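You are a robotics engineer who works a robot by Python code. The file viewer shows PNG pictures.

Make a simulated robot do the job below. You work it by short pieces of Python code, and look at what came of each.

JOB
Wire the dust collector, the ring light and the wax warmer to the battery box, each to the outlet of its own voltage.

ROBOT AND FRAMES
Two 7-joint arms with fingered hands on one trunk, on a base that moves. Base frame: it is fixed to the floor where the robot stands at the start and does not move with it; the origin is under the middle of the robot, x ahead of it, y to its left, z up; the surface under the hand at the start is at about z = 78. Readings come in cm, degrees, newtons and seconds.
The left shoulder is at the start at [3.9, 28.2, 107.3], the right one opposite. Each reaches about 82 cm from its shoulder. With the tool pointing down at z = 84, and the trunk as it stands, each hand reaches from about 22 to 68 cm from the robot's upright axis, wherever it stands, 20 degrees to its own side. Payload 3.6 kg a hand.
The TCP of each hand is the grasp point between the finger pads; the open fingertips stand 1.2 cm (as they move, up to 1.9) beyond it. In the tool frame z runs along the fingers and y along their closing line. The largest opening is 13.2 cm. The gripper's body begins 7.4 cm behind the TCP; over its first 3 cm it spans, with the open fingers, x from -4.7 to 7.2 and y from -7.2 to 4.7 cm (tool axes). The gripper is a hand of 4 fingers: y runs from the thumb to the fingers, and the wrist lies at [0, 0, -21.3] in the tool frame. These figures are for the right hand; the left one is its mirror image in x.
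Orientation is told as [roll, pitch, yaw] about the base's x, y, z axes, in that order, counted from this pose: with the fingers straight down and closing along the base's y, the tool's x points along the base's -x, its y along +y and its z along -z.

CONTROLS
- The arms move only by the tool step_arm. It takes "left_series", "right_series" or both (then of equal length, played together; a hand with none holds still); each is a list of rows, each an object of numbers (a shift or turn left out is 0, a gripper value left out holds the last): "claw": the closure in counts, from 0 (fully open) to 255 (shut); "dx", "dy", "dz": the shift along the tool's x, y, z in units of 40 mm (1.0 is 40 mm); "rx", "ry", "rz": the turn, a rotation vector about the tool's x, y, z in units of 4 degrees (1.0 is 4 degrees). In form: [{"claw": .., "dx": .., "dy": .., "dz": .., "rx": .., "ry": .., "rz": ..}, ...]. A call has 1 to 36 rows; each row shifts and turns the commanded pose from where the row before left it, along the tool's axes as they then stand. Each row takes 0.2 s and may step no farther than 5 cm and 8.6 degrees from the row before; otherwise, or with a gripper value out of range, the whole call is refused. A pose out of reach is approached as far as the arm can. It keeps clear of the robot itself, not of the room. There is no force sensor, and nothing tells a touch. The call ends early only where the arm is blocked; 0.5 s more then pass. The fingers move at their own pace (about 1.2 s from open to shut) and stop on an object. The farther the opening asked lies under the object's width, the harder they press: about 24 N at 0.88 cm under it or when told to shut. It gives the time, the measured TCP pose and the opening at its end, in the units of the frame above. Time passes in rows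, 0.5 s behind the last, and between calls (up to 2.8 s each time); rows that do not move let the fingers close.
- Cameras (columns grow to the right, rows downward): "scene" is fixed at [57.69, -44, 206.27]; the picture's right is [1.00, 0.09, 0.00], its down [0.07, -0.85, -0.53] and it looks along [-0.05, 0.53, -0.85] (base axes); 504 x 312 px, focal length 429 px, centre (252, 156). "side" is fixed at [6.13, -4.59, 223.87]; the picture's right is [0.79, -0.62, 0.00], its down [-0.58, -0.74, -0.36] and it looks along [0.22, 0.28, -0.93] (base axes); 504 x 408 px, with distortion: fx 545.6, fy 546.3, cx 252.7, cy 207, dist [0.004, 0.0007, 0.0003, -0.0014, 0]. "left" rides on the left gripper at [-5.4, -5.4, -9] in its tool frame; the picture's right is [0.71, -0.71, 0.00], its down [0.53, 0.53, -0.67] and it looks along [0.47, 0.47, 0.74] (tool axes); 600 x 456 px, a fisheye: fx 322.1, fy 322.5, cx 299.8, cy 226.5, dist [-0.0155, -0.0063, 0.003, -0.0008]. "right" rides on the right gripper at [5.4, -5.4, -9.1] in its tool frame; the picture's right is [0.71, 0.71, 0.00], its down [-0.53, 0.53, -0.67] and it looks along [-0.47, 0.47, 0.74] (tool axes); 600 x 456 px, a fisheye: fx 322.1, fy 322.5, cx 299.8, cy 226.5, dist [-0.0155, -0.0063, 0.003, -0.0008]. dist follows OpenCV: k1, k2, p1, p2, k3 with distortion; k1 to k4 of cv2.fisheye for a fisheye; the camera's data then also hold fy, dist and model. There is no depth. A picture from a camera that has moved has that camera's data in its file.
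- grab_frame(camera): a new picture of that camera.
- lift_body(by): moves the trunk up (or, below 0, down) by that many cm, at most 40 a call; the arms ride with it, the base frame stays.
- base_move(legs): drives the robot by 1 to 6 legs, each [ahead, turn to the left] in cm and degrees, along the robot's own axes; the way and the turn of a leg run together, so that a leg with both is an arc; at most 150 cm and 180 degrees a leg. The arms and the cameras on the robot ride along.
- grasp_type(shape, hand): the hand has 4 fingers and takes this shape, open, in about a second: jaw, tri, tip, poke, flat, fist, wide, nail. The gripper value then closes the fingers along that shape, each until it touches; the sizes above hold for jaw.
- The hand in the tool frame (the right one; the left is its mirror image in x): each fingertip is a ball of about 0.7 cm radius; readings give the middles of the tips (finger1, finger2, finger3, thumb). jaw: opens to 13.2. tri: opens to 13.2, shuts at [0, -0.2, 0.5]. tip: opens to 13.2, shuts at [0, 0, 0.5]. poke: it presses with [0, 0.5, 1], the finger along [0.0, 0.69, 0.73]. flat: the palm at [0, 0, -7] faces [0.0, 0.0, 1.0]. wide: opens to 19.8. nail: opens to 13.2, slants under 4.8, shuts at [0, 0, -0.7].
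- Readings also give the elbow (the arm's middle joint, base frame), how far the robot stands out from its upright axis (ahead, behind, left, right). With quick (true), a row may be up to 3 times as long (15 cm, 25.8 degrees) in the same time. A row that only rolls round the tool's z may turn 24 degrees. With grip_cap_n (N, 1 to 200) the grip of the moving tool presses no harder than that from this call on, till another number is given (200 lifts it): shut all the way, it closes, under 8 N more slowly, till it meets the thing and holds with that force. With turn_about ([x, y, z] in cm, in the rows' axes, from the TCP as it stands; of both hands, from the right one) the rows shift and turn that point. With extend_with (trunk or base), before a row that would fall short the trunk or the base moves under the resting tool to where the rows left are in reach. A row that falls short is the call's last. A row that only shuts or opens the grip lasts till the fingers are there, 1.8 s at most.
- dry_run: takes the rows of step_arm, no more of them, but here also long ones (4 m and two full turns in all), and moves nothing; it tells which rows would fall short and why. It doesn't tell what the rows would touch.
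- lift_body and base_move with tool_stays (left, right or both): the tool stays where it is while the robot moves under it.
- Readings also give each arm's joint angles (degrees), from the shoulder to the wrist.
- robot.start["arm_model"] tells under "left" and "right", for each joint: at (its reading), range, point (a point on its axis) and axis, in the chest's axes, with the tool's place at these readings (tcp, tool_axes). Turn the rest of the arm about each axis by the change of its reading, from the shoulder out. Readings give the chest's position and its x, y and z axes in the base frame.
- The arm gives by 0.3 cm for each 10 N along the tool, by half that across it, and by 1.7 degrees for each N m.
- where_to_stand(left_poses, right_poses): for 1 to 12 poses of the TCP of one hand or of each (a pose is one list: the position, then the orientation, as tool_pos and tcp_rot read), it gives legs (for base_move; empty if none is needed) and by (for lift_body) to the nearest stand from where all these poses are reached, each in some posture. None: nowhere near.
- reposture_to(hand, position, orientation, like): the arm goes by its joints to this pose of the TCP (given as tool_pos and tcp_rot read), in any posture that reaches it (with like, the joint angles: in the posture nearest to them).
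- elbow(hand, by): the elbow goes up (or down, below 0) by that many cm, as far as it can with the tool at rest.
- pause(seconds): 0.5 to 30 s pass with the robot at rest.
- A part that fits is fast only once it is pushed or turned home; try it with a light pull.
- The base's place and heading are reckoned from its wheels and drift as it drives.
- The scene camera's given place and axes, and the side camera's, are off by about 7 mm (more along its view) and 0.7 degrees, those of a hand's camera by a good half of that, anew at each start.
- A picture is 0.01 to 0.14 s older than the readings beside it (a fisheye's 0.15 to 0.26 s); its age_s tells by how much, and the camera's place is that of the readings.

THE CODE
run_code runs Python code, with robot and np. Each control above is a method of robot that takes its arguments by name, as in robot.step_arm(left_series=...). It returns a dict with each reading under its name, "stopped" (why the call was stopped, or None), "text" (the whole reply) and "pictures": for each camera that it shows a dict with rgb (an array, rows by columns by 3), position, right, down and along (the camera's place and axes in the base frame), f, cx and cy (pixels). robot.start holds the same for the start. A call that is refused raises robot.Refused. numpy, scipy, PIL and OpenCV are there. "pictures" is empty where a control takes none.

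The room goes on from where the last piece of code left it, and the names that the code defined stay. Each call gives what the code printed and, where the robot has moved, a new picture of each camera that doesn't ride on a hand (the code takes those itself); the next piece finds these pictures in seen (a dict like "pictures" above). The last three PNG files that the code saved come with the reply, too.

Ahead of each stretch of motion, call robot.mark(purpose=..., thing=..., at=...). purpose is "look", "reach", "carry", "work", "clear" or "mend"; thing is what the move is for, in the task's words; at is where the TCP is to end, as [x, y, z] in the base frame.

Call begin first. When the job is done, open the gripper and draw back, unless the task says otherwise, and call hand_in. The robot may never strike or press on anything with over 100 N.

Request:
begin()

```text
The code runs in /workdir/runs/start0.
clock: 0.0
left_tool_pos: [29.08, 41.97, 113.69]
left_tcp_rot: [0.0, -0.1, -0.1]
left_grip_width: 13.19
left_shape: jaw
left_fingertips: [[-7.37, -0.04, 0.52], [0.08, 7.31, 0.5], [7.29, -0.01, 0.55], [0.04, -7.35, 0.52]]
left_joint angles: [16.6, 120.0, 20.5, 108.5, -48.8, 108.2, -57.3]
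left_elbow: [5.32, 54.68, 124.21]
right_tool_pos: [28.69, 4.0, 112.47]
right_tcp_rot: [0.0, 0.0, 0.0]
right_grip_width: 13.18
right_shape: jaw
right_fingertips: [[7.25, -0.01, 0.52], [-0.02, 7.25, 0.49], [-7.15, -0.02, 0.55], [-0.03, -7.29, 0.47]]
right_joint angles: [117.6, 21.5, -51.9, 92.0, 116.2, -108.4, 14.9]
right_elbow: [33.14, -22.55, 123.78]
trunk travel left (down, up): [-35.0, 32.6]
robot x, y, heading: [-0.3, 0.21, 0.1]
stands out: [40.0, 25.0, 62.3, 34.3]
chest position: [1.39, 0.05, 107.27]
chest axes: [[0.998, 0.0, -0.0632], [0.0, 1.0, -0.0001], [0.0632, 0.0001, 0.998]]
at 0 s; pictures: scene, side
```

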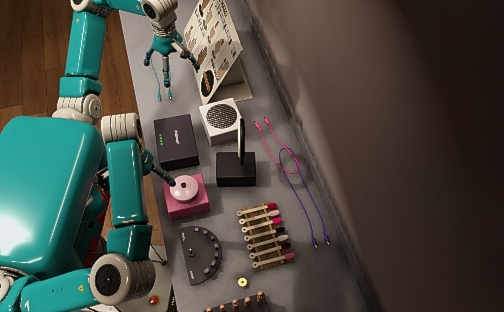

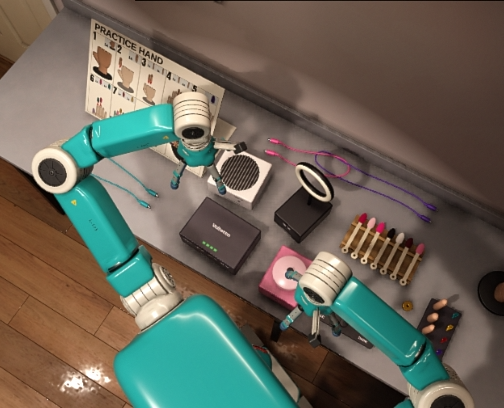

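```python
import numpy as np, cv2
from PIL import Image
def save(p,name,s=2,crop=None):
    im=p['rgb'] if isinstance(p,dict) else p
    if crop: im=im[crop[1]:crop[3],crop[0]:crop[2]]
    Image.fromarray(im).resize((int(im.shape[1]*s),int(im.shape[0]*s)),Image.LANCZOS).save(name)
print(robot.start.keys())
P0={}
for c in ['scene','side','left','right']:
    r=robot.grab_frame(camera=c)
    P0[c]=r['pictures'][c]
    print(c,{k:v for k,v in P0[c].items() if k!='rgb'})
save(P0['side'],'side.png',3);save(P0['left'],'left.png',2);save(P0['right'],'right.png',2)
print(robot.start['arm_model'])
```

```text
dict_keys(['stopped', 'text', 'clock', 'left_tool_pos', 'left_tcp_rot', 'left_grip_width', 'left_shape', 'left_fingertips', 'left_joint angles', 'left_elbow', 'right_tool_pos', 'right_tcp_rot', 'right_grip_width', 'right_shape', 'right_fingertips', 'right_joint angles', 'right_elbow', 'trunk travel left (down, up)', 'robot x, y, heading', 'stands out', 'chest position', 'chest axes', 'pictures', 'arm_model'])
scene {'position': array([ 57.69, -44.  , 206.27]), 'right': array([0.9961, 0.0882, 0.    ]), 'down': array([ 0.0749, -0.8464, -0.5272]), 'along': array([-0.0465,  0.5251, -0.8498]), 'f': 428.6, 'cx': 252.0, 'cy': 156.0, 'age_s': 0.097}
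side {'position': array([  6.13,  -4.59, 223.87]), 'right': array([ 0.7877, -0.616 ,  0.    ]), 'down': array([-0.5753, -0.7356, -0.3577]), 'along': array([ 0.2204,  0.2818, -0.9338]), 'f': 545.6, 'cx': 252.7, 'cy': 207.0, 'fy': 546.3, 'dist': array([ 0.004 ,  0.0007,  0.0003, -0.0014,  0.    ]), 'model': 'radial', 'age_s': 0.092}
left {'position': array([ 34.43,  36.59, 122.63]), 'right': array([-7.071e-01, -7.071e-01, -2.000e-04]), 'down': array([-0.5262,  0.5261,  0.6682]), 'along': array([-0.4724,  0.4725, -0.744 ]), 'f': 322.1, 'cx': 299.8, 'cy': 226.5, 'fy': 322.5, 'dist': array([-0.0155, -0.0063,  0.003 , -0.0008]), 'model': 'fisheye', 'age_s': 0.218}
right {'position': array([ 23.33,  -1.51, 121.78]), 'right': array([-7.077e-01,  7.065e-01, -1.000e-04]), 'down': array([0.5256, 0.5267, 0.6681]), 'along': array([ 0.472 ,  0.4727, -0.7441]), 'f': 322.1, 'cx': 299.8, 'cy': 226.5, 'fy': 322.5, 'dist': array([-0.0155, -0.0063,  0.003 , -0.0008]), 'model': 'fisheye', 'age_s': 0.183}
{'left': {'at': [16.63, 120.02, 20.5, 108.53, -48.79, 108.16, -57.28], 'range': [[-66.0, 170.0], [-23.0, 147.0], [-147.0, 147.0], [2.0, 144.0], [-164.0, 164.0], [-115.0, 115.0], [-172.0, 172.0]], 'point': [[1.92, 21.45, 0.15], [2.49, 28.23, 0.23], [1.9, 36.36, 4.83], [2.83, 54.6, 17.16], [10.57, 52.04, 22.35], [25.81, 41.98, 29.44], [26.16, 41.98, 23.95]], 'axis': [[0.0002, -0.9553, -0.2956], [0.958, -0.0846, 0.2741], [0.0639, -0.8685, -0.4915], [0.5974, 0.4278, -0.6783], [-0.7782, 0.5134, -0.3617], [0.5392, 0.8415, 0.0342], [-0.0633, 0.0, 0.998]], 'slides': [False, False, False, False, False, False, False], 'tcp': [27.16, 41.98, 8.19], 'tool_axes': [[-0.998, -0.0003, -0.0633], [-0.0003, 1.0, 0.0], [0.0633, 0.0, -0.998]]}, 'right': {'at': [117.63, 21.5, -51.94, 92.0, 116.25, -108.37, 14.91],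 'range': [[-66.0, 170.0], [-23.0, 147.0], [-147.0, 147.0], [2.0, 144.0], [-164.0, 164.0], [-115.0, 115.0], [-172.0, 172.0]], 'point': [[1.92, -21.46, 0.14], [3.7, -27.4, 2.96], [11.96, -26.79, 7.31], [30.57, -22.7, 18.37], [30.69, -13.97, 22.52], [25.51, 3.99, 28.38], [25.86, 3.99, 22.89]], 'axis': [[-0.0002, -0.9554, 0.2955], [0.4643, -0.2618, -0.8461], [0.8832, 0.0647, 0.4646], [-0.4068, -0.3875, 0.8273], [-0.2642, 0.9168, 0.2995], [0.9642, 0.2581, 0.0604], [0.0625, 0.0003, -0.998]], 'slides': [False, False, False, False, False, False, False], 'tcp': [26.84, 3.99, 7.14], 'tool_axes': [[-0.998, -0.0008, -0.0625], [-0.0008, 1.0, 0.0002], [0.0625, 0.0003, -0.998]]}}
at 0 s; pictures: side.png, left.png, right.png
```

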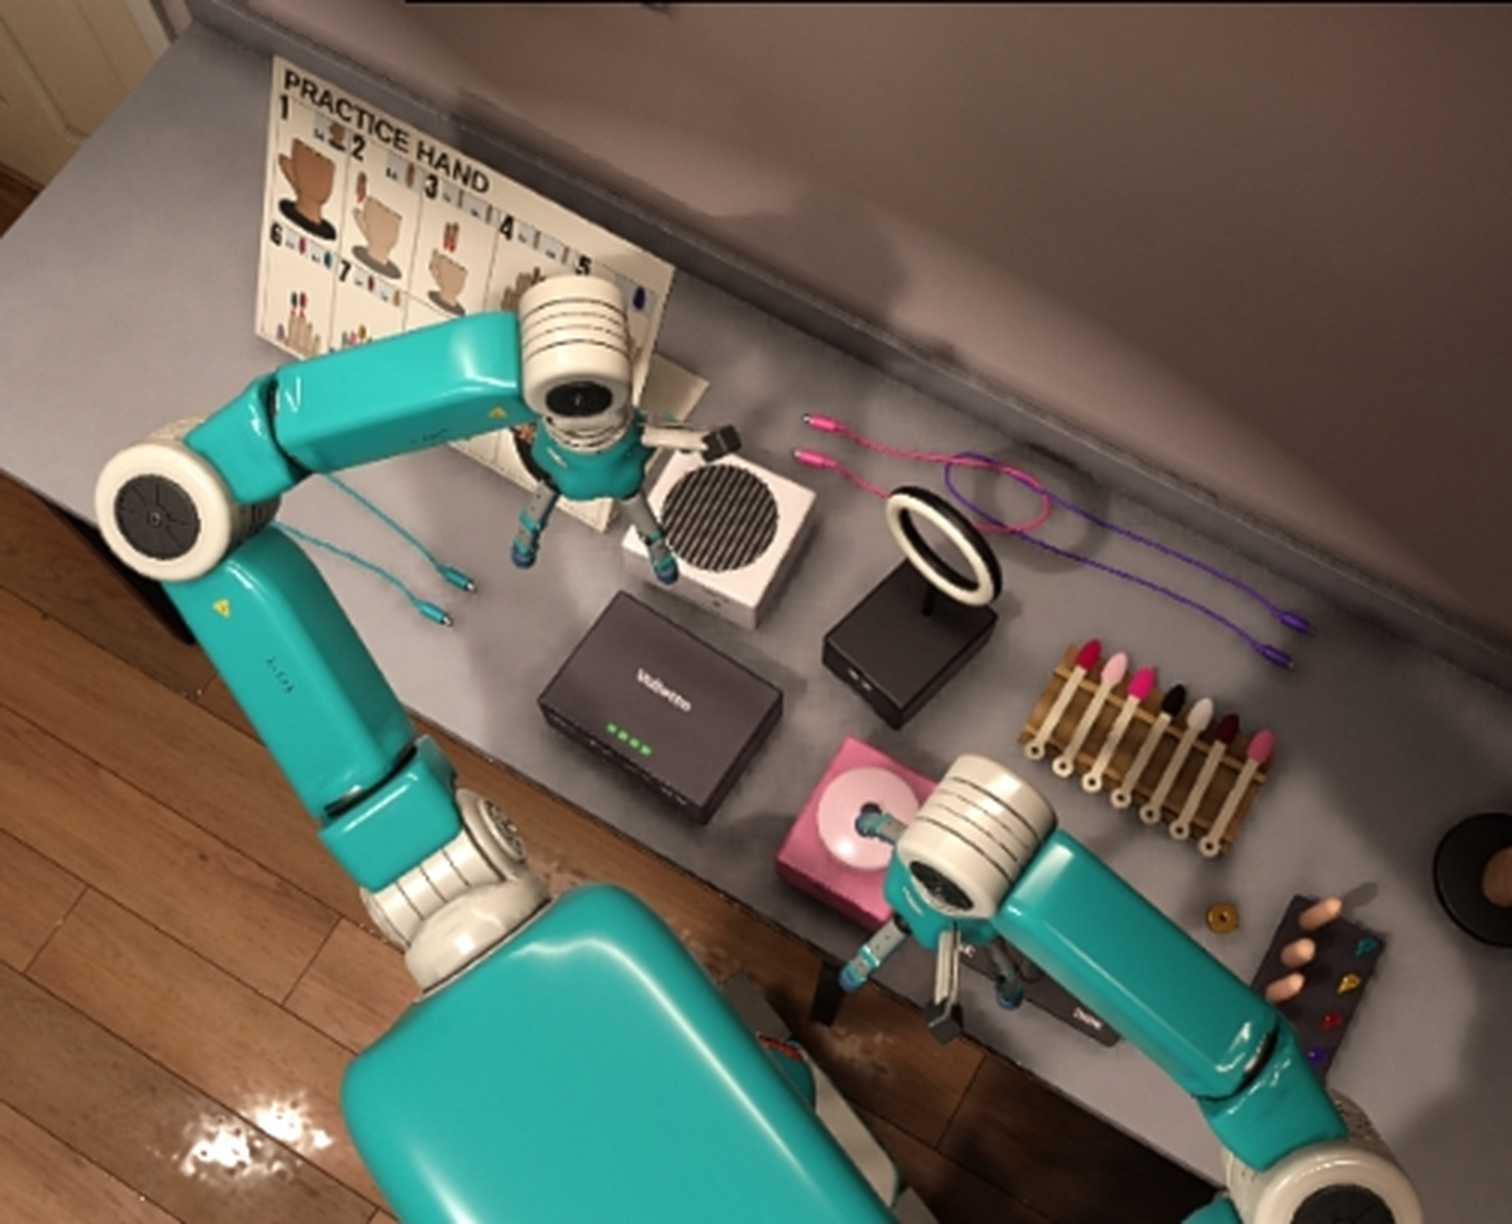

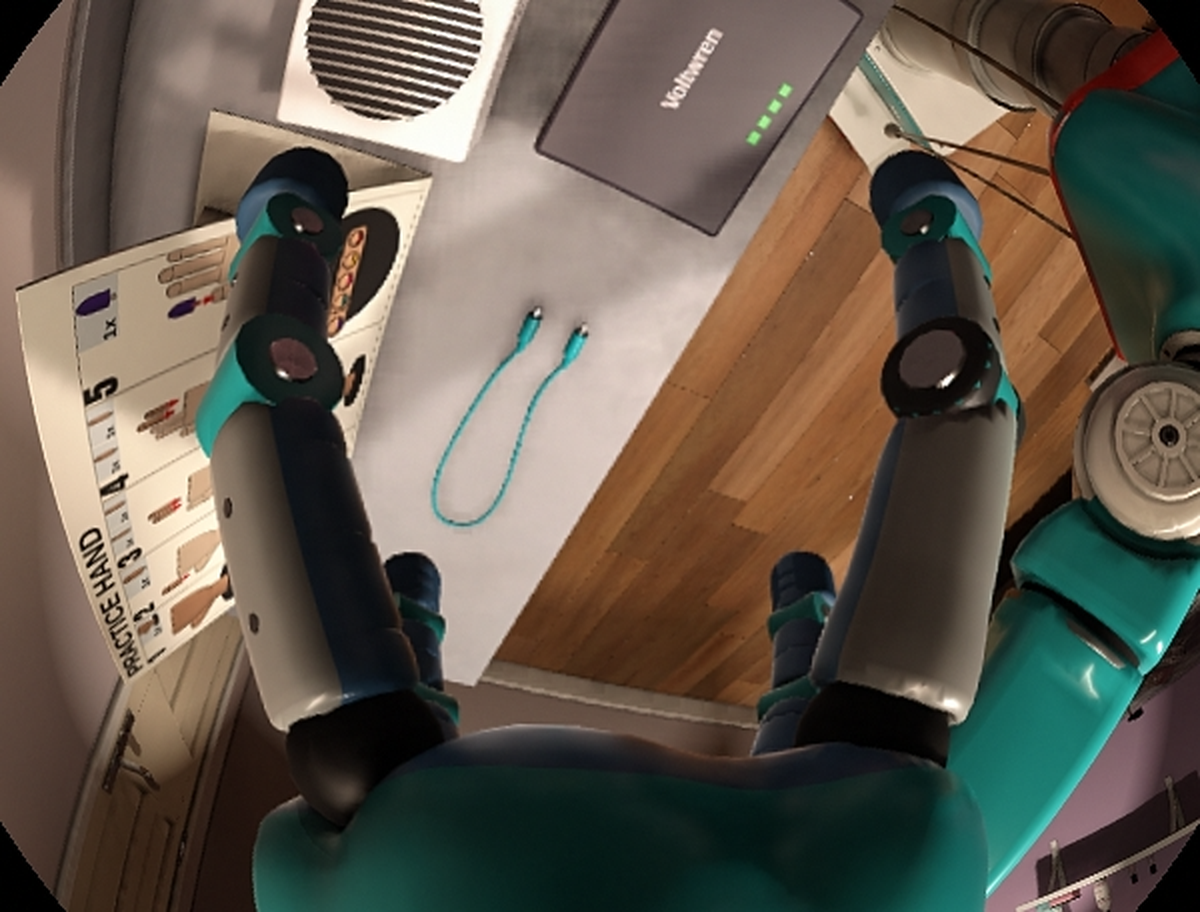

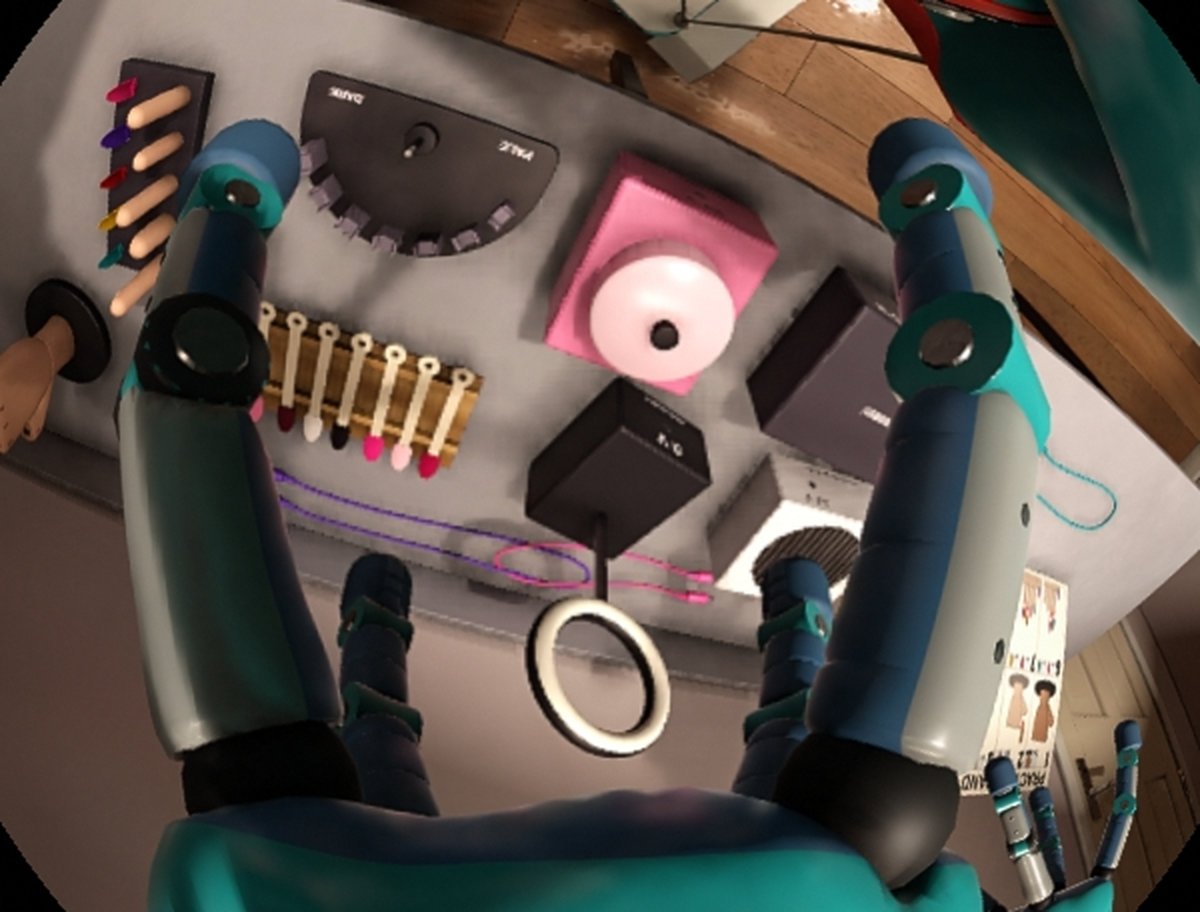

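```python
save(P0['side'],'a.png',7,(165,130,345,290))
save(P0['scene'],'b.png',6,(130,70,340,270))
im=P0['right']['rgb'][::-1,::-1]
save(im,'c.png',6,(130,130,360,400))
```

```text
at 0 s; pictures: a.png, b.png, c.png
```

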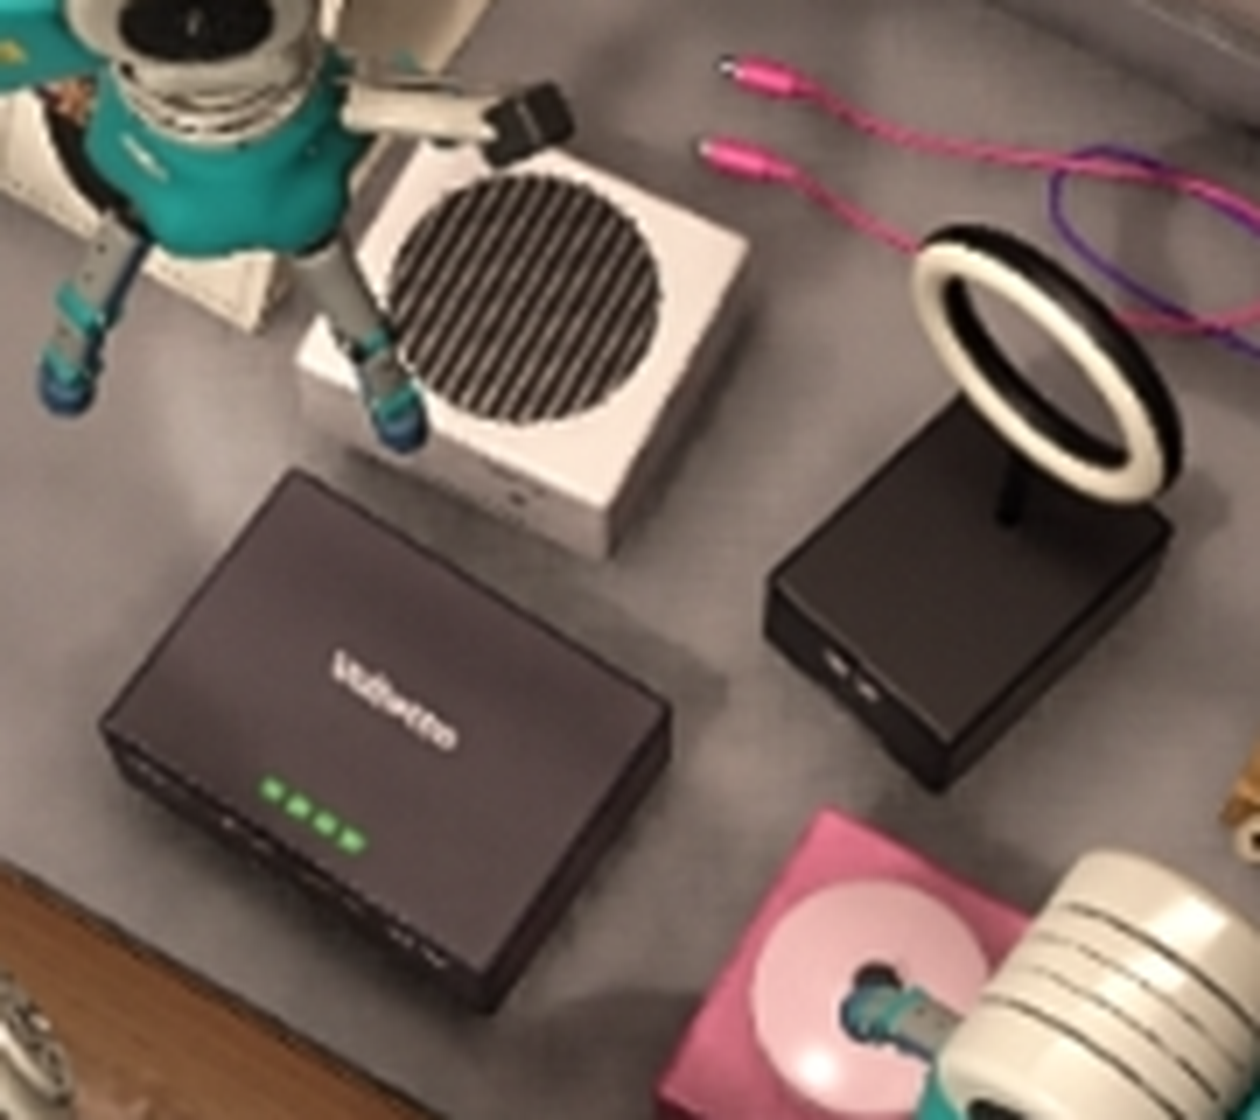

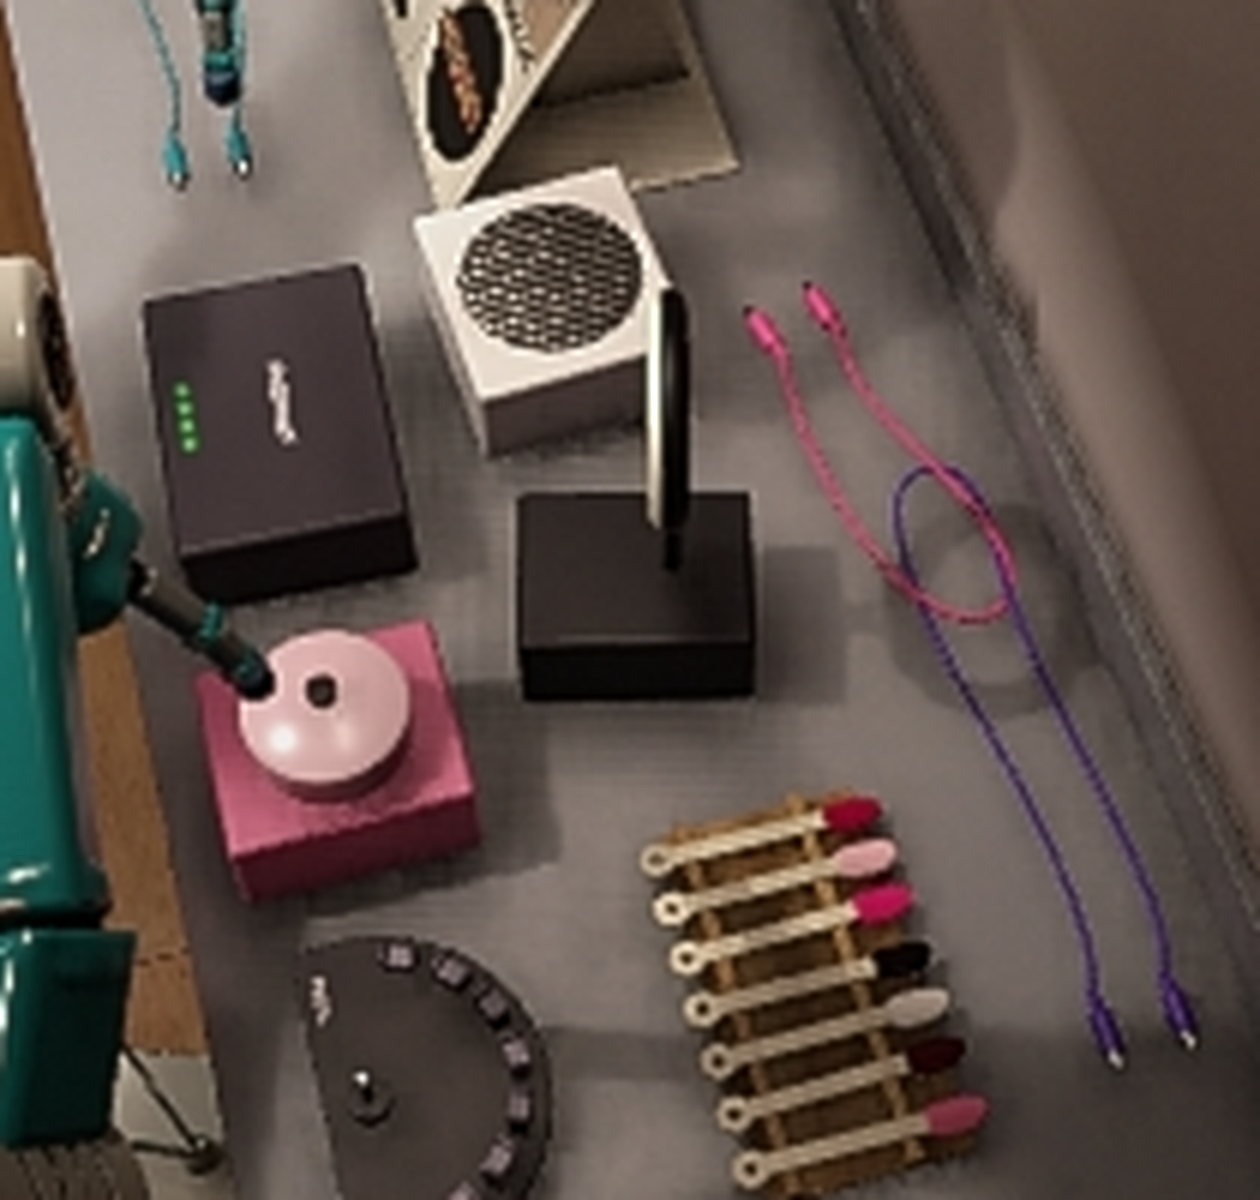

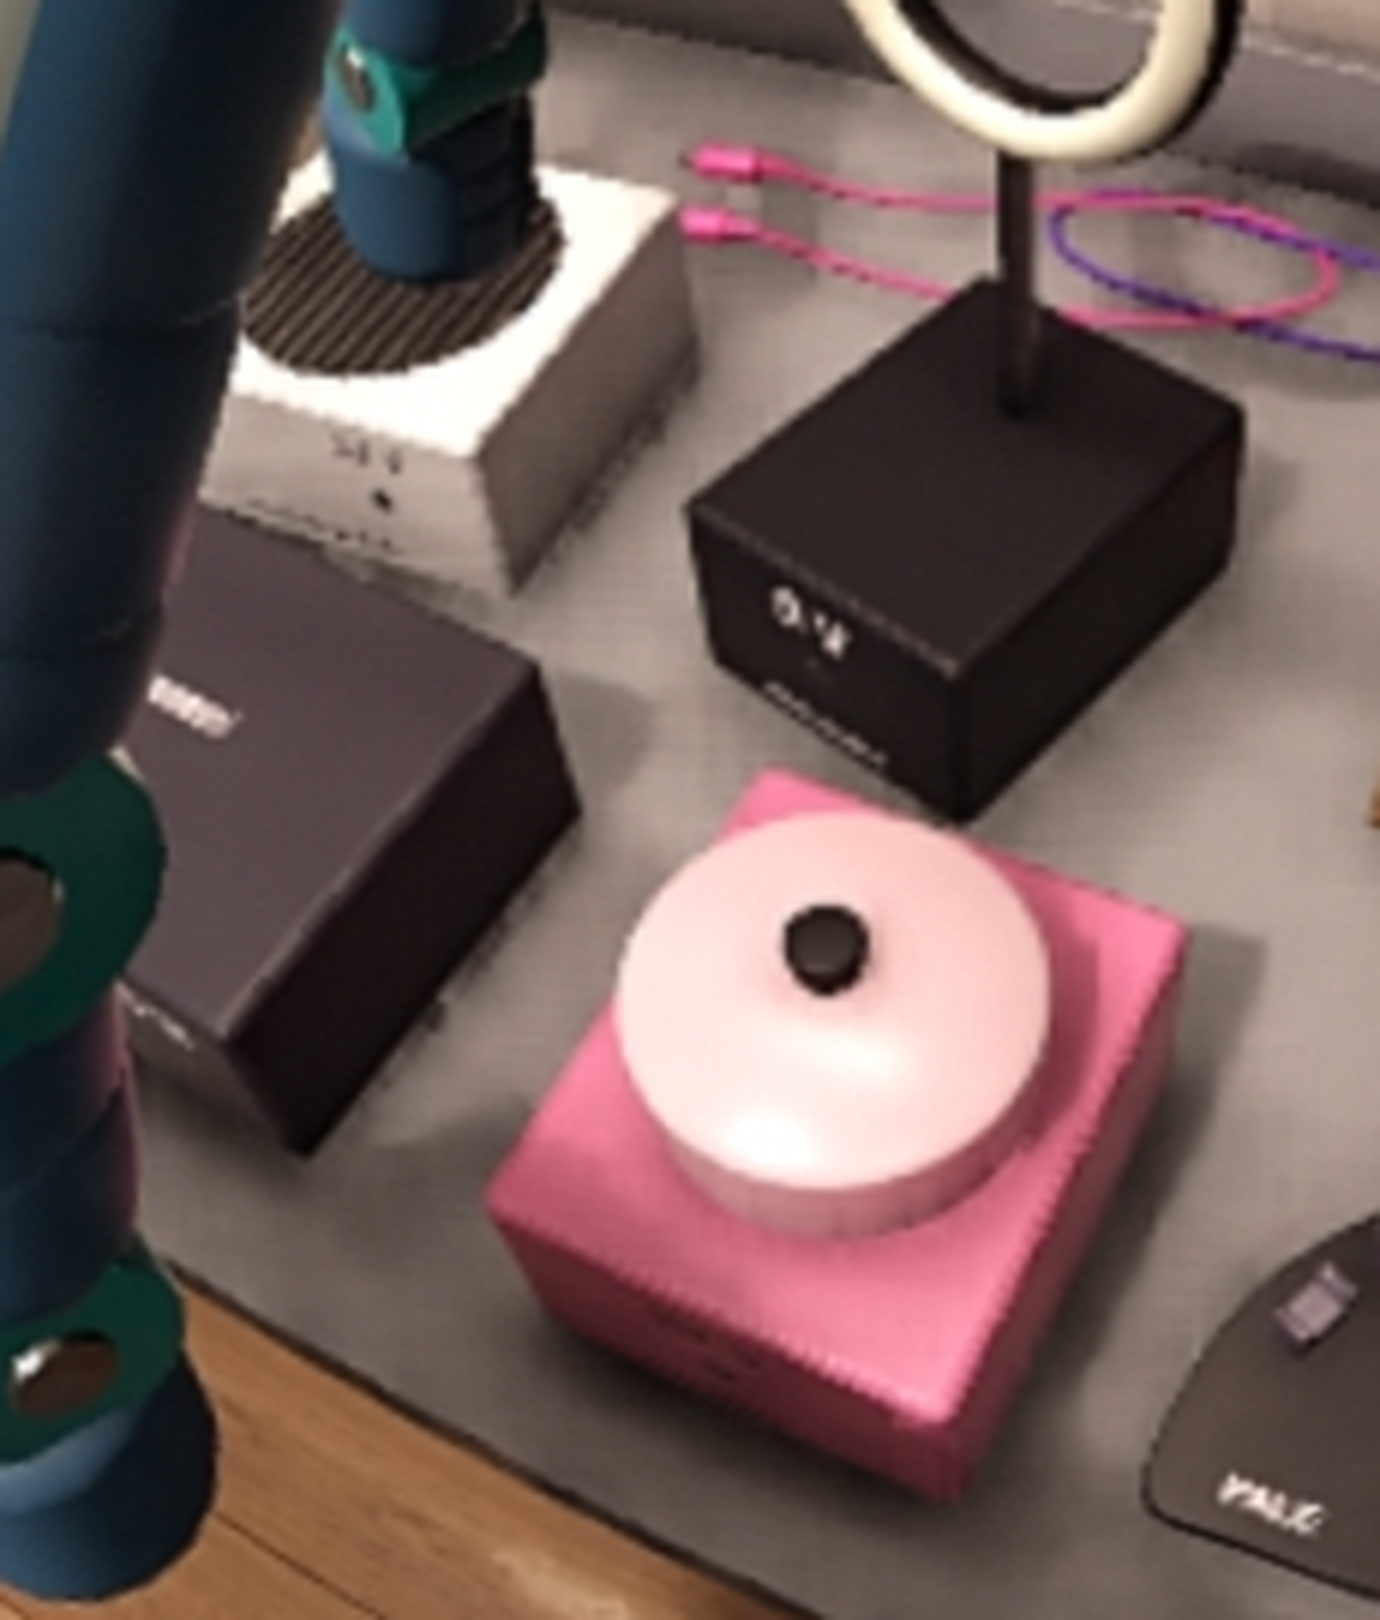

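```python
from scipy.spatial.transform import Rotation as Rot
from scipy.optimize import least_squares
def camR(p): return np.array([p['right'],p['down'],p['along']],float)
def proj(p,X):
    X=np.atleast_2d(np.array(X,float)); c=(X-p['position'])@camR(p).T
    f=p['f'];fy=p.get('fy',f);m=p.get('model')
    if m=='fisheye':
        r=np.hypot(c[:,0],c[:,1]);th=np.arctan2(r,c[:,2]);k=p['dist']
        td=th*(1+k[0]*th**2+k[1]*th**4+k[2]*th**6+k[3]*th**8)
        s=td/np.maximum(r,1e-9); x=c[:,0]*s;y=c[:,1]*s
    else:
        x=c[:,0]/c[:,2];y=c[:,1]/c[:,2]
        if m=='radial':
            k=p['dist'];r2=x*x+y*y;g=1+k[0]*r2+k[1]*r2*r2+k[4]*r2**3
            x,y=x*g+2*k[2]*x*y+k[3]*(r2+2*x*x),y*g+k[2]*(r2+2*y*y)+2*k[3]*x*y
    return np.stack([f*x+p['cx'],fy*y+p['cy']],1)
def ray(p,uv):
    f=p['f'];fy=p.get('fy',f);m=p.get('model')
    x=(uv[0]-p['cx'])/f;y=(uv[1]-p['cy'])/fy
    if m=='fisheye':
        td=np.hypot(x,y);th=td;k=p['dist']
        for i in range(20): th=td/(1+k[0]*th**2+k[1]*th**4+k[2]*th**6+k[3]*th**8)
        d=np.array([x/max(td,1e-9)*np.sin(th),y/max(td,1e-9)*np.sin(th),np.cos(th)])
    elif m=='radial':
        q=cv2.undistortPoints(np.array([[[x,y]]],float),np.eye(3),np.array(p['dist']))[0,0]
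        d=np.array([q[0],q[1],1])
    else: d=np.array([x,y,1])
    d=camR(p).T@d
    return d/np.linalg.norm(d)
def onz(p,uv,z):
    d=ray(p,uv);return p['position']+d*(z-p['position'][2])/d[2]
def tri(obs):
    A=np.zeros((3,3));b=np.zeros(3)
    for p,uv in obs:
        d=ray(p,uv);M=np.eye(3)-np.outer(d,d);A+=M;b+=M@p['position']
    X=np.linalg.solve(A,b)
    return X,[np.round(proj(p,X)[0]-uv,1).tolist() for p,uv in obs]
np.set_printoptions(precision=2,suppress=True)
A=lambda u,v:(P0['side'],np.array([165+u/7-.5,130+v/7-.5]))
B=lambda u,v:(P0['scene'],np.array([130+u/6-.5,70+v/6-.5]))
C=lambda u,v:(P0['right'],np.array([599-(130+u/6-.5),455-(130+v/6-.5)]))
L=lambda u,v:(P0['left'],np.array([u/2-.5,v/2-.5]))
S3=lambda u,v:(P0['side'],np.array([u/3-.5,v/3-.5]))
pts={'bat FL top':[A(100,722),B(145,300),L(716,236)],
'bat BL top':[A(295,468),B(360,263),L(535,150)],
'bat BR top':[A(672,708),B(407,513),C(535,658)],
'bat FR top':[A(487,975),B(180,558),C(222,1042),L(863,15)],
'bat FR bot':[A(488,1015),B(200,610),C(303,1155)],
'bat BR bot':[B(417,570),C(582,812)],
'dust FL top':[A(297,360),B(415,217),L(463,162)],
'dust FR top':[A(605,507),B(482,402),C(478,455)],
'dust FR bot':[A(608,560),B(490,457),C(510,598)],
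'dust BR top':[A(750,245),C(680,197)],
'dust BL top':[B(615,167),L(278,120)],
'dust sock':[A(517,498),C(382,498)],
'ring FL top':[A(768,580),B(520,493),C(688,510)],
'ring FR top':[A(945,740),B(520,645),C(958,672)],
'ring FR bot':[A(938,795),B(525,700),C(962,825)],
'ring BR top':[A(1172,520),B(755,640),C(1243,408)],
'wax BL top':[A(825,808),B(428,620),C(765,768)],
'wax FL top':[A(657,1085),B(195,680),C(487,1203)],
'wax FR top':[B(232,855),C(945,1425)],
'wax BR top':[B(475,790),C(1188,925)],
'wax FR bot':[B(252,903),C(955,1503)],
'wax knob':[A(876,985),B(320,690),C(826,950)],
'pink1 tip':[A(722,68),B(808,283),C(680,160)],
'pink2 tip':[A(700,148),B(748,308)],
'teal1 tip':[S3(476,588),B(245,178),L(538,307)],
'teal2 tip':[S3(453,624),B(180,188),L(586,324)],
'purple1 tip':[S3(1315,631),B(1192,1047)],
'purple2 tip':[S3(1296,666),B(1119,1066)],
}
G={}
for k,o in pts.items():
    X,e=tri(o);G[k]=X;print(k,X,e)
```

```text
bat FL top [17.85 42.23 86.8 ] [[-0.6, 4.2], [5.8, -0.9], [6.2, 7.9]]
bat BL top [29.63 45.31 88.47] [[0.3, 3.9], [4.5, -2.4], [6.9, 4.8]]
bat BR top [34.95 28.44 87.6 ] [[1.2, 6.4], [4.9, -0.4], [9.4, 4.0]]
bat FR top [23.37 25.78 85.34] [[-1.1, 4.9], [7.3, -0.1], [8.7, 1.5], [5.1, 0.8]]
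bat FR bot [23.31 24.67 81.74] [[1.6, 5.9], [5.0, -0.4], [10.1, 2.8]]
bat BR bot [34.3  24.99 85.34] [[0.3, 2.5], [4.2, 3.9]]
dust FL top [32.25 48.32 89.33] [[0.9, 4.3], [3.9, -2.6], [5.2, 5.0]]
dust FR top [38.11 36.54 86.75] [[1.2, 6.6], [5.4, -0.1], [9.9, 3.7]]
dust FR bot [38.03 36.43 81.2 ] [[0.8, 6.5], [5.0, -0.0], [8.4, 4.1]]
dust BR top [52.24 44.65 82.73] [[2.0, -0.5], [2.7, -0.9]]
dust BL top [42.51 52.2  89.61] [[1.1, -1.3], [5.3, -1.9]]
dust sock [38.51 43.11 79.11] [[0.8, -0.4], [1.1, -0.7]]
ring FL top [40.92 30.19 87.39] [[1.0, 6.8], [4.9, 0.1], [9.5, 5.3]]
ring FR top [41.96 20.83 87.97] [[1.5, 7.6], [4.3, -1.0], [8.7, 5.6]]
ring FR bot [41.78 20.46 82.46] [[1.1, 7.2], [3.9, -1.0], [7.0, 5.3]]
ring BR top [54.26 22.43 87.45] [[0.4, 7.8], [4.4, -0.8], [6.6, 5.9]]
wax BL top [36.91 21.74 87.99] [[1.4, 6.7], [4.2, -0.6], [8.9, 5.1]]
wax FL top [25.64 17.19 88.33] [[2.1, 7.2], [5.0, -1.3], [11.4, 3.9]]
wax FR top [28.95  5.63 92.  ] [[0.4, -0.6], [-0.8, -2.1]]
wax BR top [39.79 10.51 90.07] [[-0.2, 0.9], [1.2, 1.8]]
wax FR bot [29.05  5.72 86.2 ] [[0.6, -0.9], [-0.9, -2.6]]
wax knob [33.02 14.5  93.24] [[1.6, 7.3], [4.1, -0.9], [10.3, 6.7]]
pink1 tip [55.5  51.04 80.64] [[0.8, 6.1], [4.8, 0.0], [7.0, 3.2]]
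pink2 tip [51.34 47.92 83.75] [[-0.4, 5.4], [2.8, -3.2]]
teal1 tip [20.17 56.35 81.24] [[0.3, 4.8], [5.6, -1.4], [5.1, 7.5]]
teal2 tip [16.43 54.97 81.12] [[-0.2, 4.2], [5.9, -0.7], [5.5, 8.0]]
purple1 tip [77.5   4.46 83.56] [[-0.2, 6.2], [3.7, -4.3]]
purple2 tip [73.85  3.14 83.45] [[-0.2, 6.1], [3.6, -4.2]]
at 0 s; pictures: none, as the robot has not moved
```

```python
def adj(p,d):
    q=dict(p);R=Rot.from_rotvec(np.radians(d[3:6])).as_matrix()
    M=camR(p); M2=R@M   # rotation in camera frame
    q['position']=p['position']+M.T@d[:3]
    q['right'],q['down'],q['along']=M2
    return q
names=['scene','side','left','right']
def cname(p): return [n for n in names if P0[n] is p][0]
pts.pop('dust sock');
keys=list(pts)
def res(x):
    cams={n:adj(P0[n],x[6*i:6*i+6]) for i,n in enumerate(names)}
    r=[]
    for i,n in enumerate(names):
        s=1 if i<2 else .55
        r+=list(x[6*i:6*i+3]/(0.6*s))+list(x[6*i+3:6*i+6]/(0.5*s))
    X=x[24:].reshape(-1,3)
    for k,Xk in zip(keys,X):
        for p,uv in pts[k]:
            r+=list((proj(cams[cname(p)],Xk)[0]-uv)/0.6)
    D=dict(zip(keys,X))
    for b in ['bat','dust','ring','wax']:
        zs=np.array([D[k][2] for k in keys if k.startswith(b) and k.endswith('top')]);r+=list((zs-zs.mean())/0.1)
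        if b+' FR bot' in D: r+=list((D[b+' FR bot'][:2]-D[b+' FR top'][:2])/0.1)
    zs=np.array([D[k][2]-(0.55 if 'tip' in k else 0) for k in keys if 'bot' in k or 'tip' in k]);r+=list((zs-zs.mean())/0.15)
    return np.array(r)
x0=np.concatenate([np.zeros(24)]+[G[k] for k in keys])
s=least_squares(res,x0,loss='soft_l1')
print(s.x[:24].reshape(4,6),s.cost)
PA={n:adj(P0[n],s.x[6*i:6*i+6]) for i,n in enumerate(names)}
for k,X in zip(keys,s.x[24:].reshape(-1,3)):
    G[k]=X;print(k,X,[np.round(proj(PA[cname(p)],X)[0]-uv,1).tolist() for p,uv in pts[k]])
```

```text
[[ 0.51  0.1  -0.26  0.24 -0.93  0.06]
 [ 0.06  0.33  0.25  0.46 -0.14 -0.53]
 [-0.03  0.07 -0.7   0.03 -0.06 -0.07]
 [ 0.7  -0.19  0.15  0.01 -0.15  0.18]] 20.49635428178552
bat FL top [18.31 42.28 84.72] [[0.3, 0.5], [-0.4, 0.3], [-0.4, 0.1]]
bat BL top [30.34 46.22 84.7 ] [[-0.3, -0.1], [-0.3, 0.1], [-0.1, -0.2]]
bat BR top [35.77 29.42 84.73] [[-0.2, -0.5], [0.1, -0.3], [-0.2, -0.6]]
bat FR top [23.7  25.57 84.63] [[-0.6, -0.0], [-0.2, -0.5], [-0.2, 0.4], [0.2, -0.1]]
bat FR bot [23.71 25.62 78.37] [[-0.0, -0.3], [-0.3, 0.1], [-0.2, -0.3]]
bat BR bot [35.75 29.33 78.3 ] [[0.1, 0.2], [0.1, 0.1]]
dust FL top [33.11 49.84 84.54] [[-0.4, 0.2], [-0.2, 0.5], [-0.2, -0.1]]
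dust FR top [38.95 37.3  84.49] [[0.3, 0.0], [0.2, -0.2], [0.8, 0.1]]
dust FR bot [38.93 37.34 78.35] [[-0.2, 0.2], [0.0, 0.3], [-0.3, 0.0]]
dust BR top [50.49 42.56 84.55] [[0.2, -0.3], [0.1, -0.4]]
dust BL top [44.65 55.2  84.52] [[0.0, -0.4], [0.1, -0.1]]
ring FL top [41.9  30.96 84.71] [[0.2, 0.1], [0.1, 0.6], [0.3, 0.2]]
ring FR top [43.11 21.63 84.75] [[0.6, 0.3], [0.2, -0.2], [0.3, -0.3]]
ring FR bot [43.08 21.6  78.3 ] [[-0.3, -0.4], [0.4, -0.0], [-0.1, -0.1]]
ring BR top [55.64 23.05 84.7 ] [[-0.1, 0.4], [0.0, -0.1], [-0.1, 0.3]]
wax BL top [37.85 22.71 84.69] [[-0.1, -0.6], [-0.1, -0.1], [-0.1, -0.3]]
wax FL top [26.1  18.14 84.67] [[0.2, 0.6], [0.2, -0.5], [0.0, 0.0]]
wax FR top [29.86  8.1  84.67] [[0.0, 0.0], [-0.0, 0.2]]
wax BR top [41.79 12.72 84.68] [[0.0, 0.3], [0.1, 0.1]]
wax FR bot [29.89  8.12 78.31] [[-0.2, 0.1], [0.0, -0.1]]
wax knob [33.84 15.37 89.66] [[0.0, 0.1], [0.0, 0.1], [0.0, 0.0]]
pink1 tip [56.55 51.59 78.76] [[0.1, -0.0], [-0.8, 0.1], [-0.1, 0.5]]
pink2 tip [53.36 49.26 78.87] [[-0.2, -0.0], [0.1, 0.2]]
teal1 tip [20.85 57.03 78.8 ] [[0.4, 0.1], [0.2, -0.8], [0.2, 0.1]]
teal2 tip [17.06 55.51 78.81] [[0.2, -0.2], [0.4, -0.1], [0.3, 0.2]]
purple1 tip [79.98  4.24 78.86] [[-0.1, 0.1], [0.2, -0.0]]
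purple2 tip [76.15  2.89 78.85] [[0.0, 0.0], [0.0, -0.0]]
at 0 s; pictures: none, as the robot has not moved
```

```python
def ortho(p,x0,x1,y0,y1,z,s=12,grid=5):
    # image: up=+x, left=+y
    H=int((x1-x0)*s);W=int((y1-y0)*s)
    xs=x1-(np.arange(H)+.5)/s;ys=y1-(np.arange(W)+.5)/s
    XX,YY=np.meshgrid(xs,ys,indexing='ij')
    uv=proj(p,np.stack([XX.ravel(),YY.ravel(),np.full(XX.size,z)],1)).reshape(H,W,2).astype(np.float32)
    im=cv2.remap(p['rgb'],uv[...,0],uv[...,1],cv2.INTER_CUBIC)
    if grid:
        ov=im.copy()
        for x in np.arange(np.ceil(x0/grid)*grid,x1,grid):
            r=int((x1-x)*s);cv2.line(ov,(0,r),(W,r),(255,255,0),1);cv2.putText(im,'%g'%x,(2,r-2),0,0.45,(255,255,0),1)
        for y in np.arange(np.ceil(y0/grid)*grid,y1,grid):
            c=int((y1-y)*s);cv2.line(ov,(c,0),(c,H),(255,255,0),1);cv2.putText(im,'%g'%y,(c+2,12),0,0.45,(255,255,0),1)
        im=cv2.addWeighted(im,.8,ov,.2,0)
    return im
Image.fromarray(ortho(PA['side'],0,90,-15,95,78.6)).save('a.png')
Image.fromarray(ortho(PA['scene'],0,90,-15,95,78.6)).save('b.png')
Image.fromarray(ortho(PA['left'],0,50,35,95,78.6,20)).save('c.png')
```

```text
at 0 s; pictures: a.png, b.png, c.png
```

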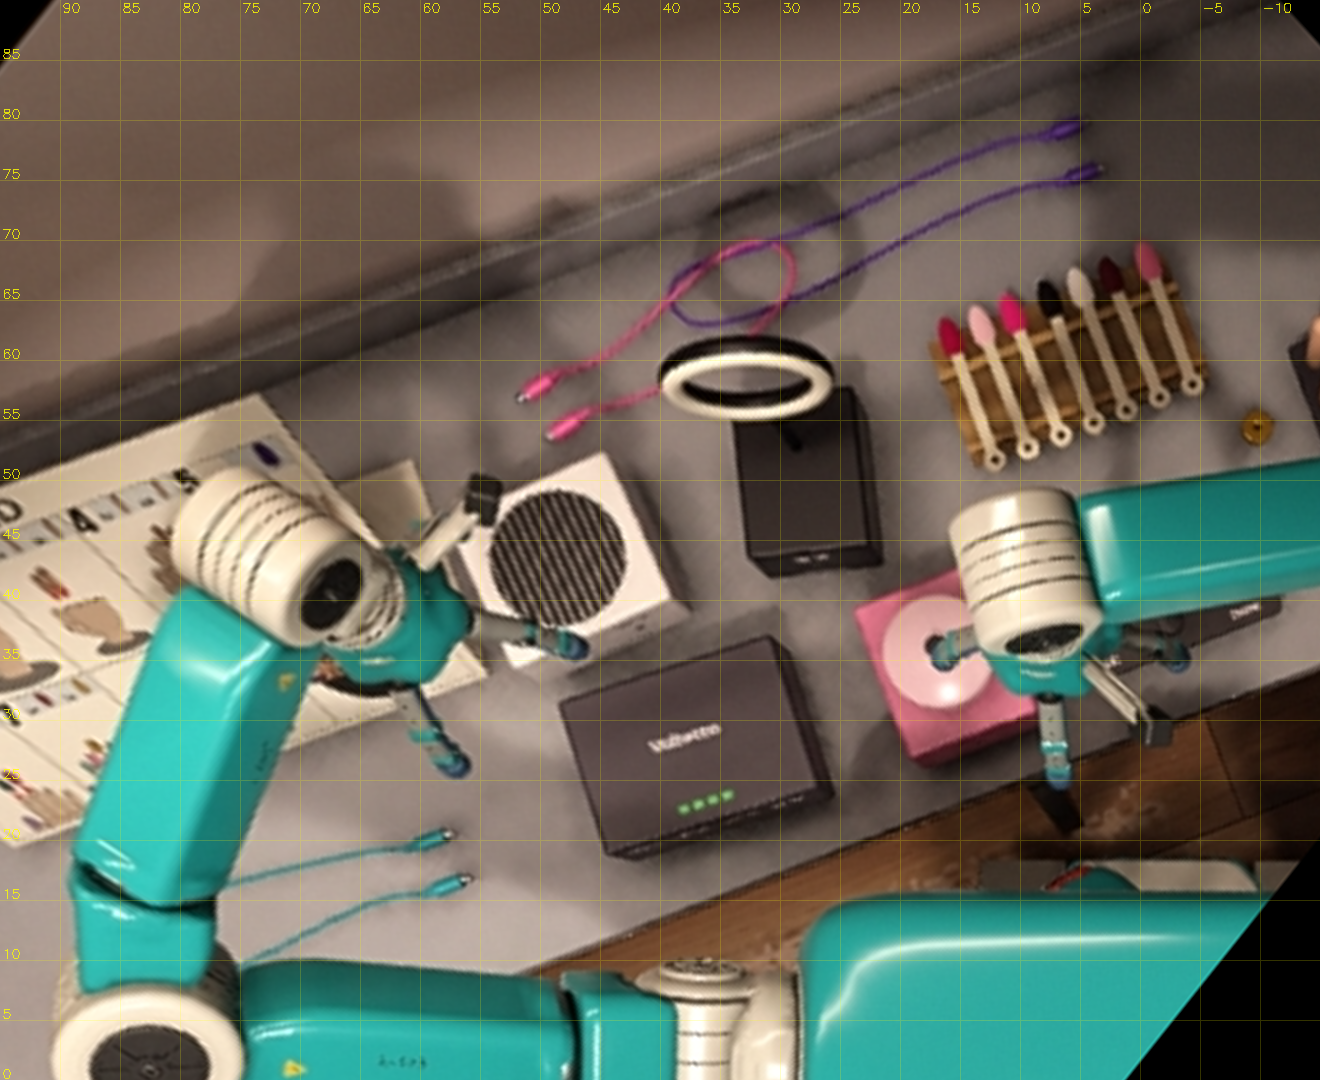

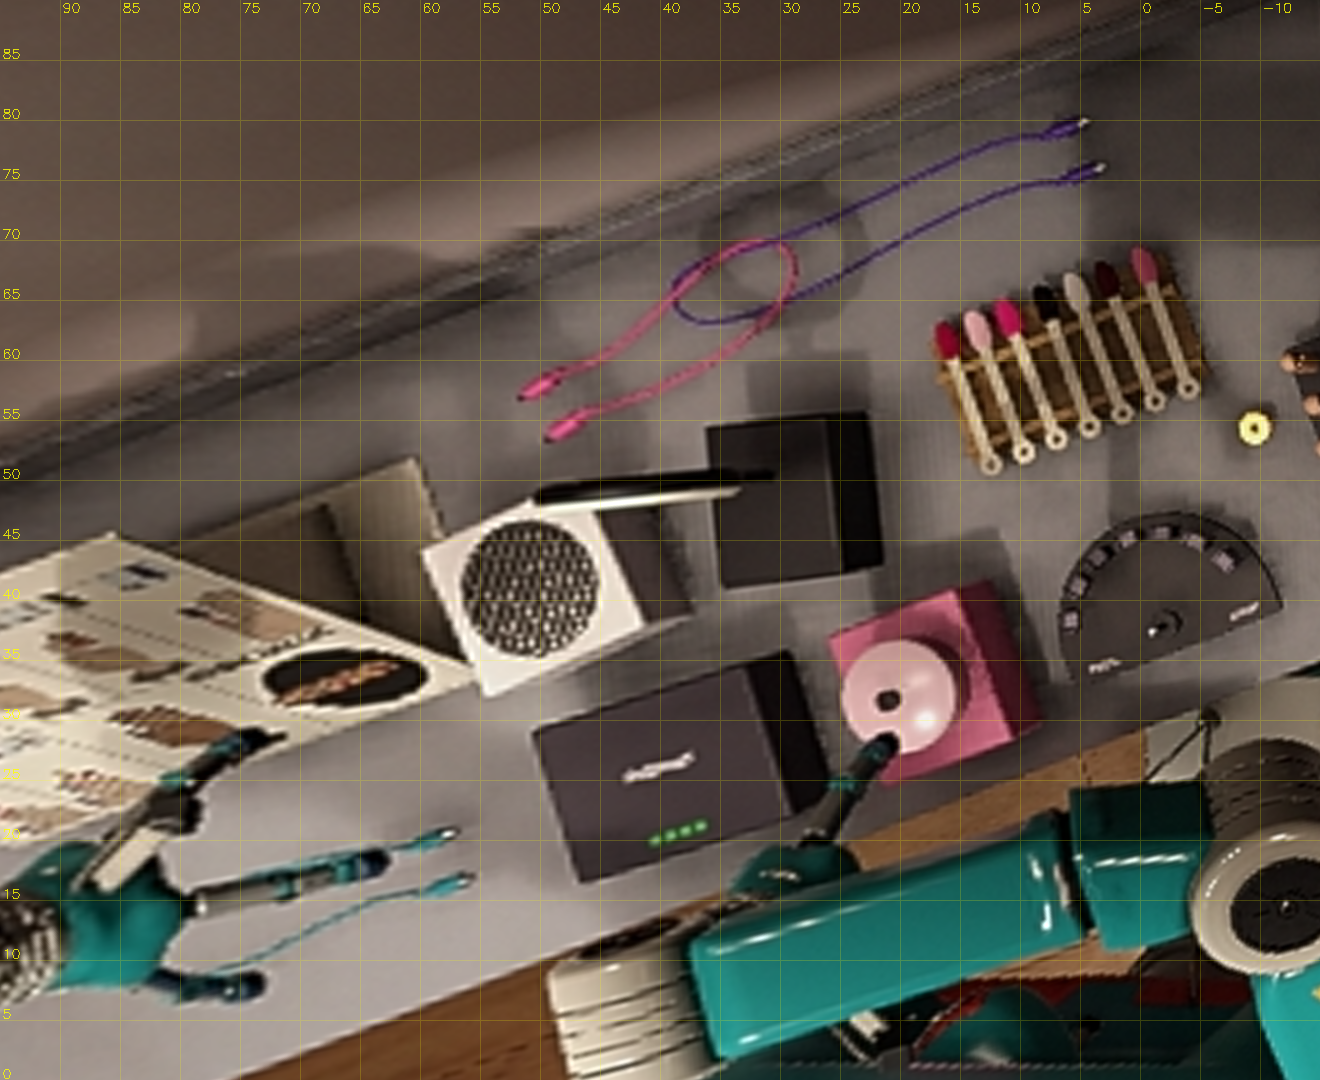

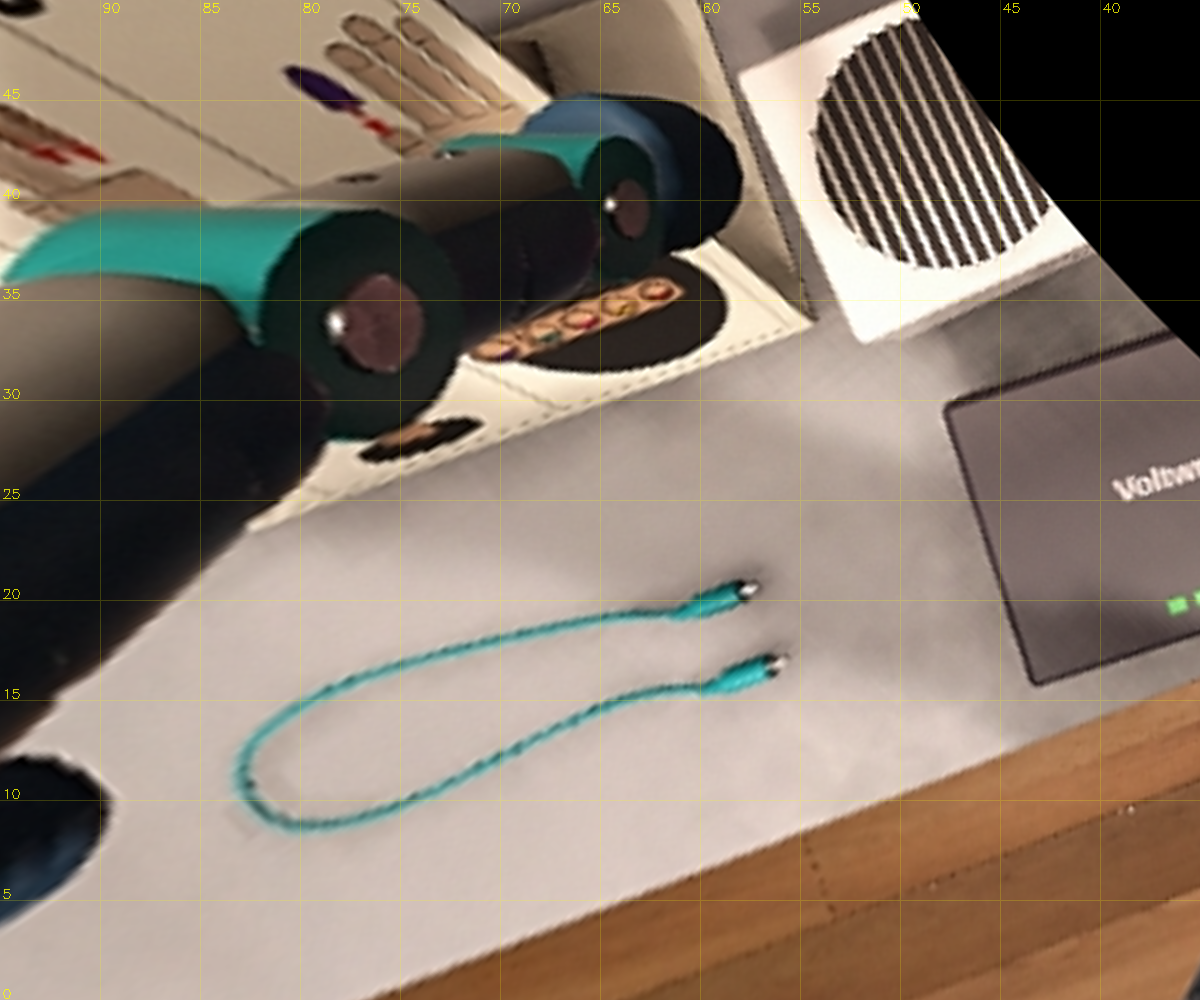

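```python
robot.mark(purpose="reach",thing="plug of the lead",at=[29.1,42,113.7])
r=robot.grasp_type(shape='nail',hand='left')
print(r['text'])
p=robot.grab_frame(camera='left')['pictures']['left'];save(p,'left.png',2)
p=robot.grab_frame(camera='right')['pictures']['right'];save(p,'right.png',5,(440,330,600,456))
p=robot.grab_frame(camera='scene')['pictures']['scene'];save(p,'b.png',8,(120,0,230,110))
```

```text
clock: 0.9
left_tool_pos: [29.08, 42.01, 113.55]
left_tcp_rot: [0.0, 0.0, -0.1]
left_grip_width: 13.19
left_shape: nail
left_fingertips: [[-9.45, 0.05, -0.78], [0.08, 7.31, 0.5], [9.45, -0.02, -0.74], [0.04, -7.35, 0.52]]
left_joint angles: [16.7, 119.9, 20.5, 108.7, -48.8, 108.2, -57.2]
left_elbow: [5.19, 54.81, 124.01]
right_tool_pos: [28.72, 4.01, 112.51]
right_tcp_rot: [0.0, 0.0, 0.0]
right_grip_width: 13.18
right_shape: jaw
right_fingertips: [[7.25, -0.01, 0.52], [-0.02, 7.25, 0.49], [-7.15, -0.02, 0.55], [-0.03, -7.29, 0.47]]
right_joint angles: [117.5, 21.5, -52.0, 92.1, 116.2, -108.3, 15.0]
right_elbow: [33.27, -22.61, 123.68]
trunk travel left (down, up): [-35.0, 32.6]
robot x, y, heading: [-0.3, 0.21, 0.1]
stands out: [40.1, 25.0, 62.4, 34.3]
chest position: [1.39, 0.05, 107.27]
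chest axes: [[0.998, 0.0, -0.0632], [0.0, 1.0, -0.0001], [0.0632, 0.0001, 0.998]]
at 1 s; pictures: scene, side, left.png, right.png, b.png
```

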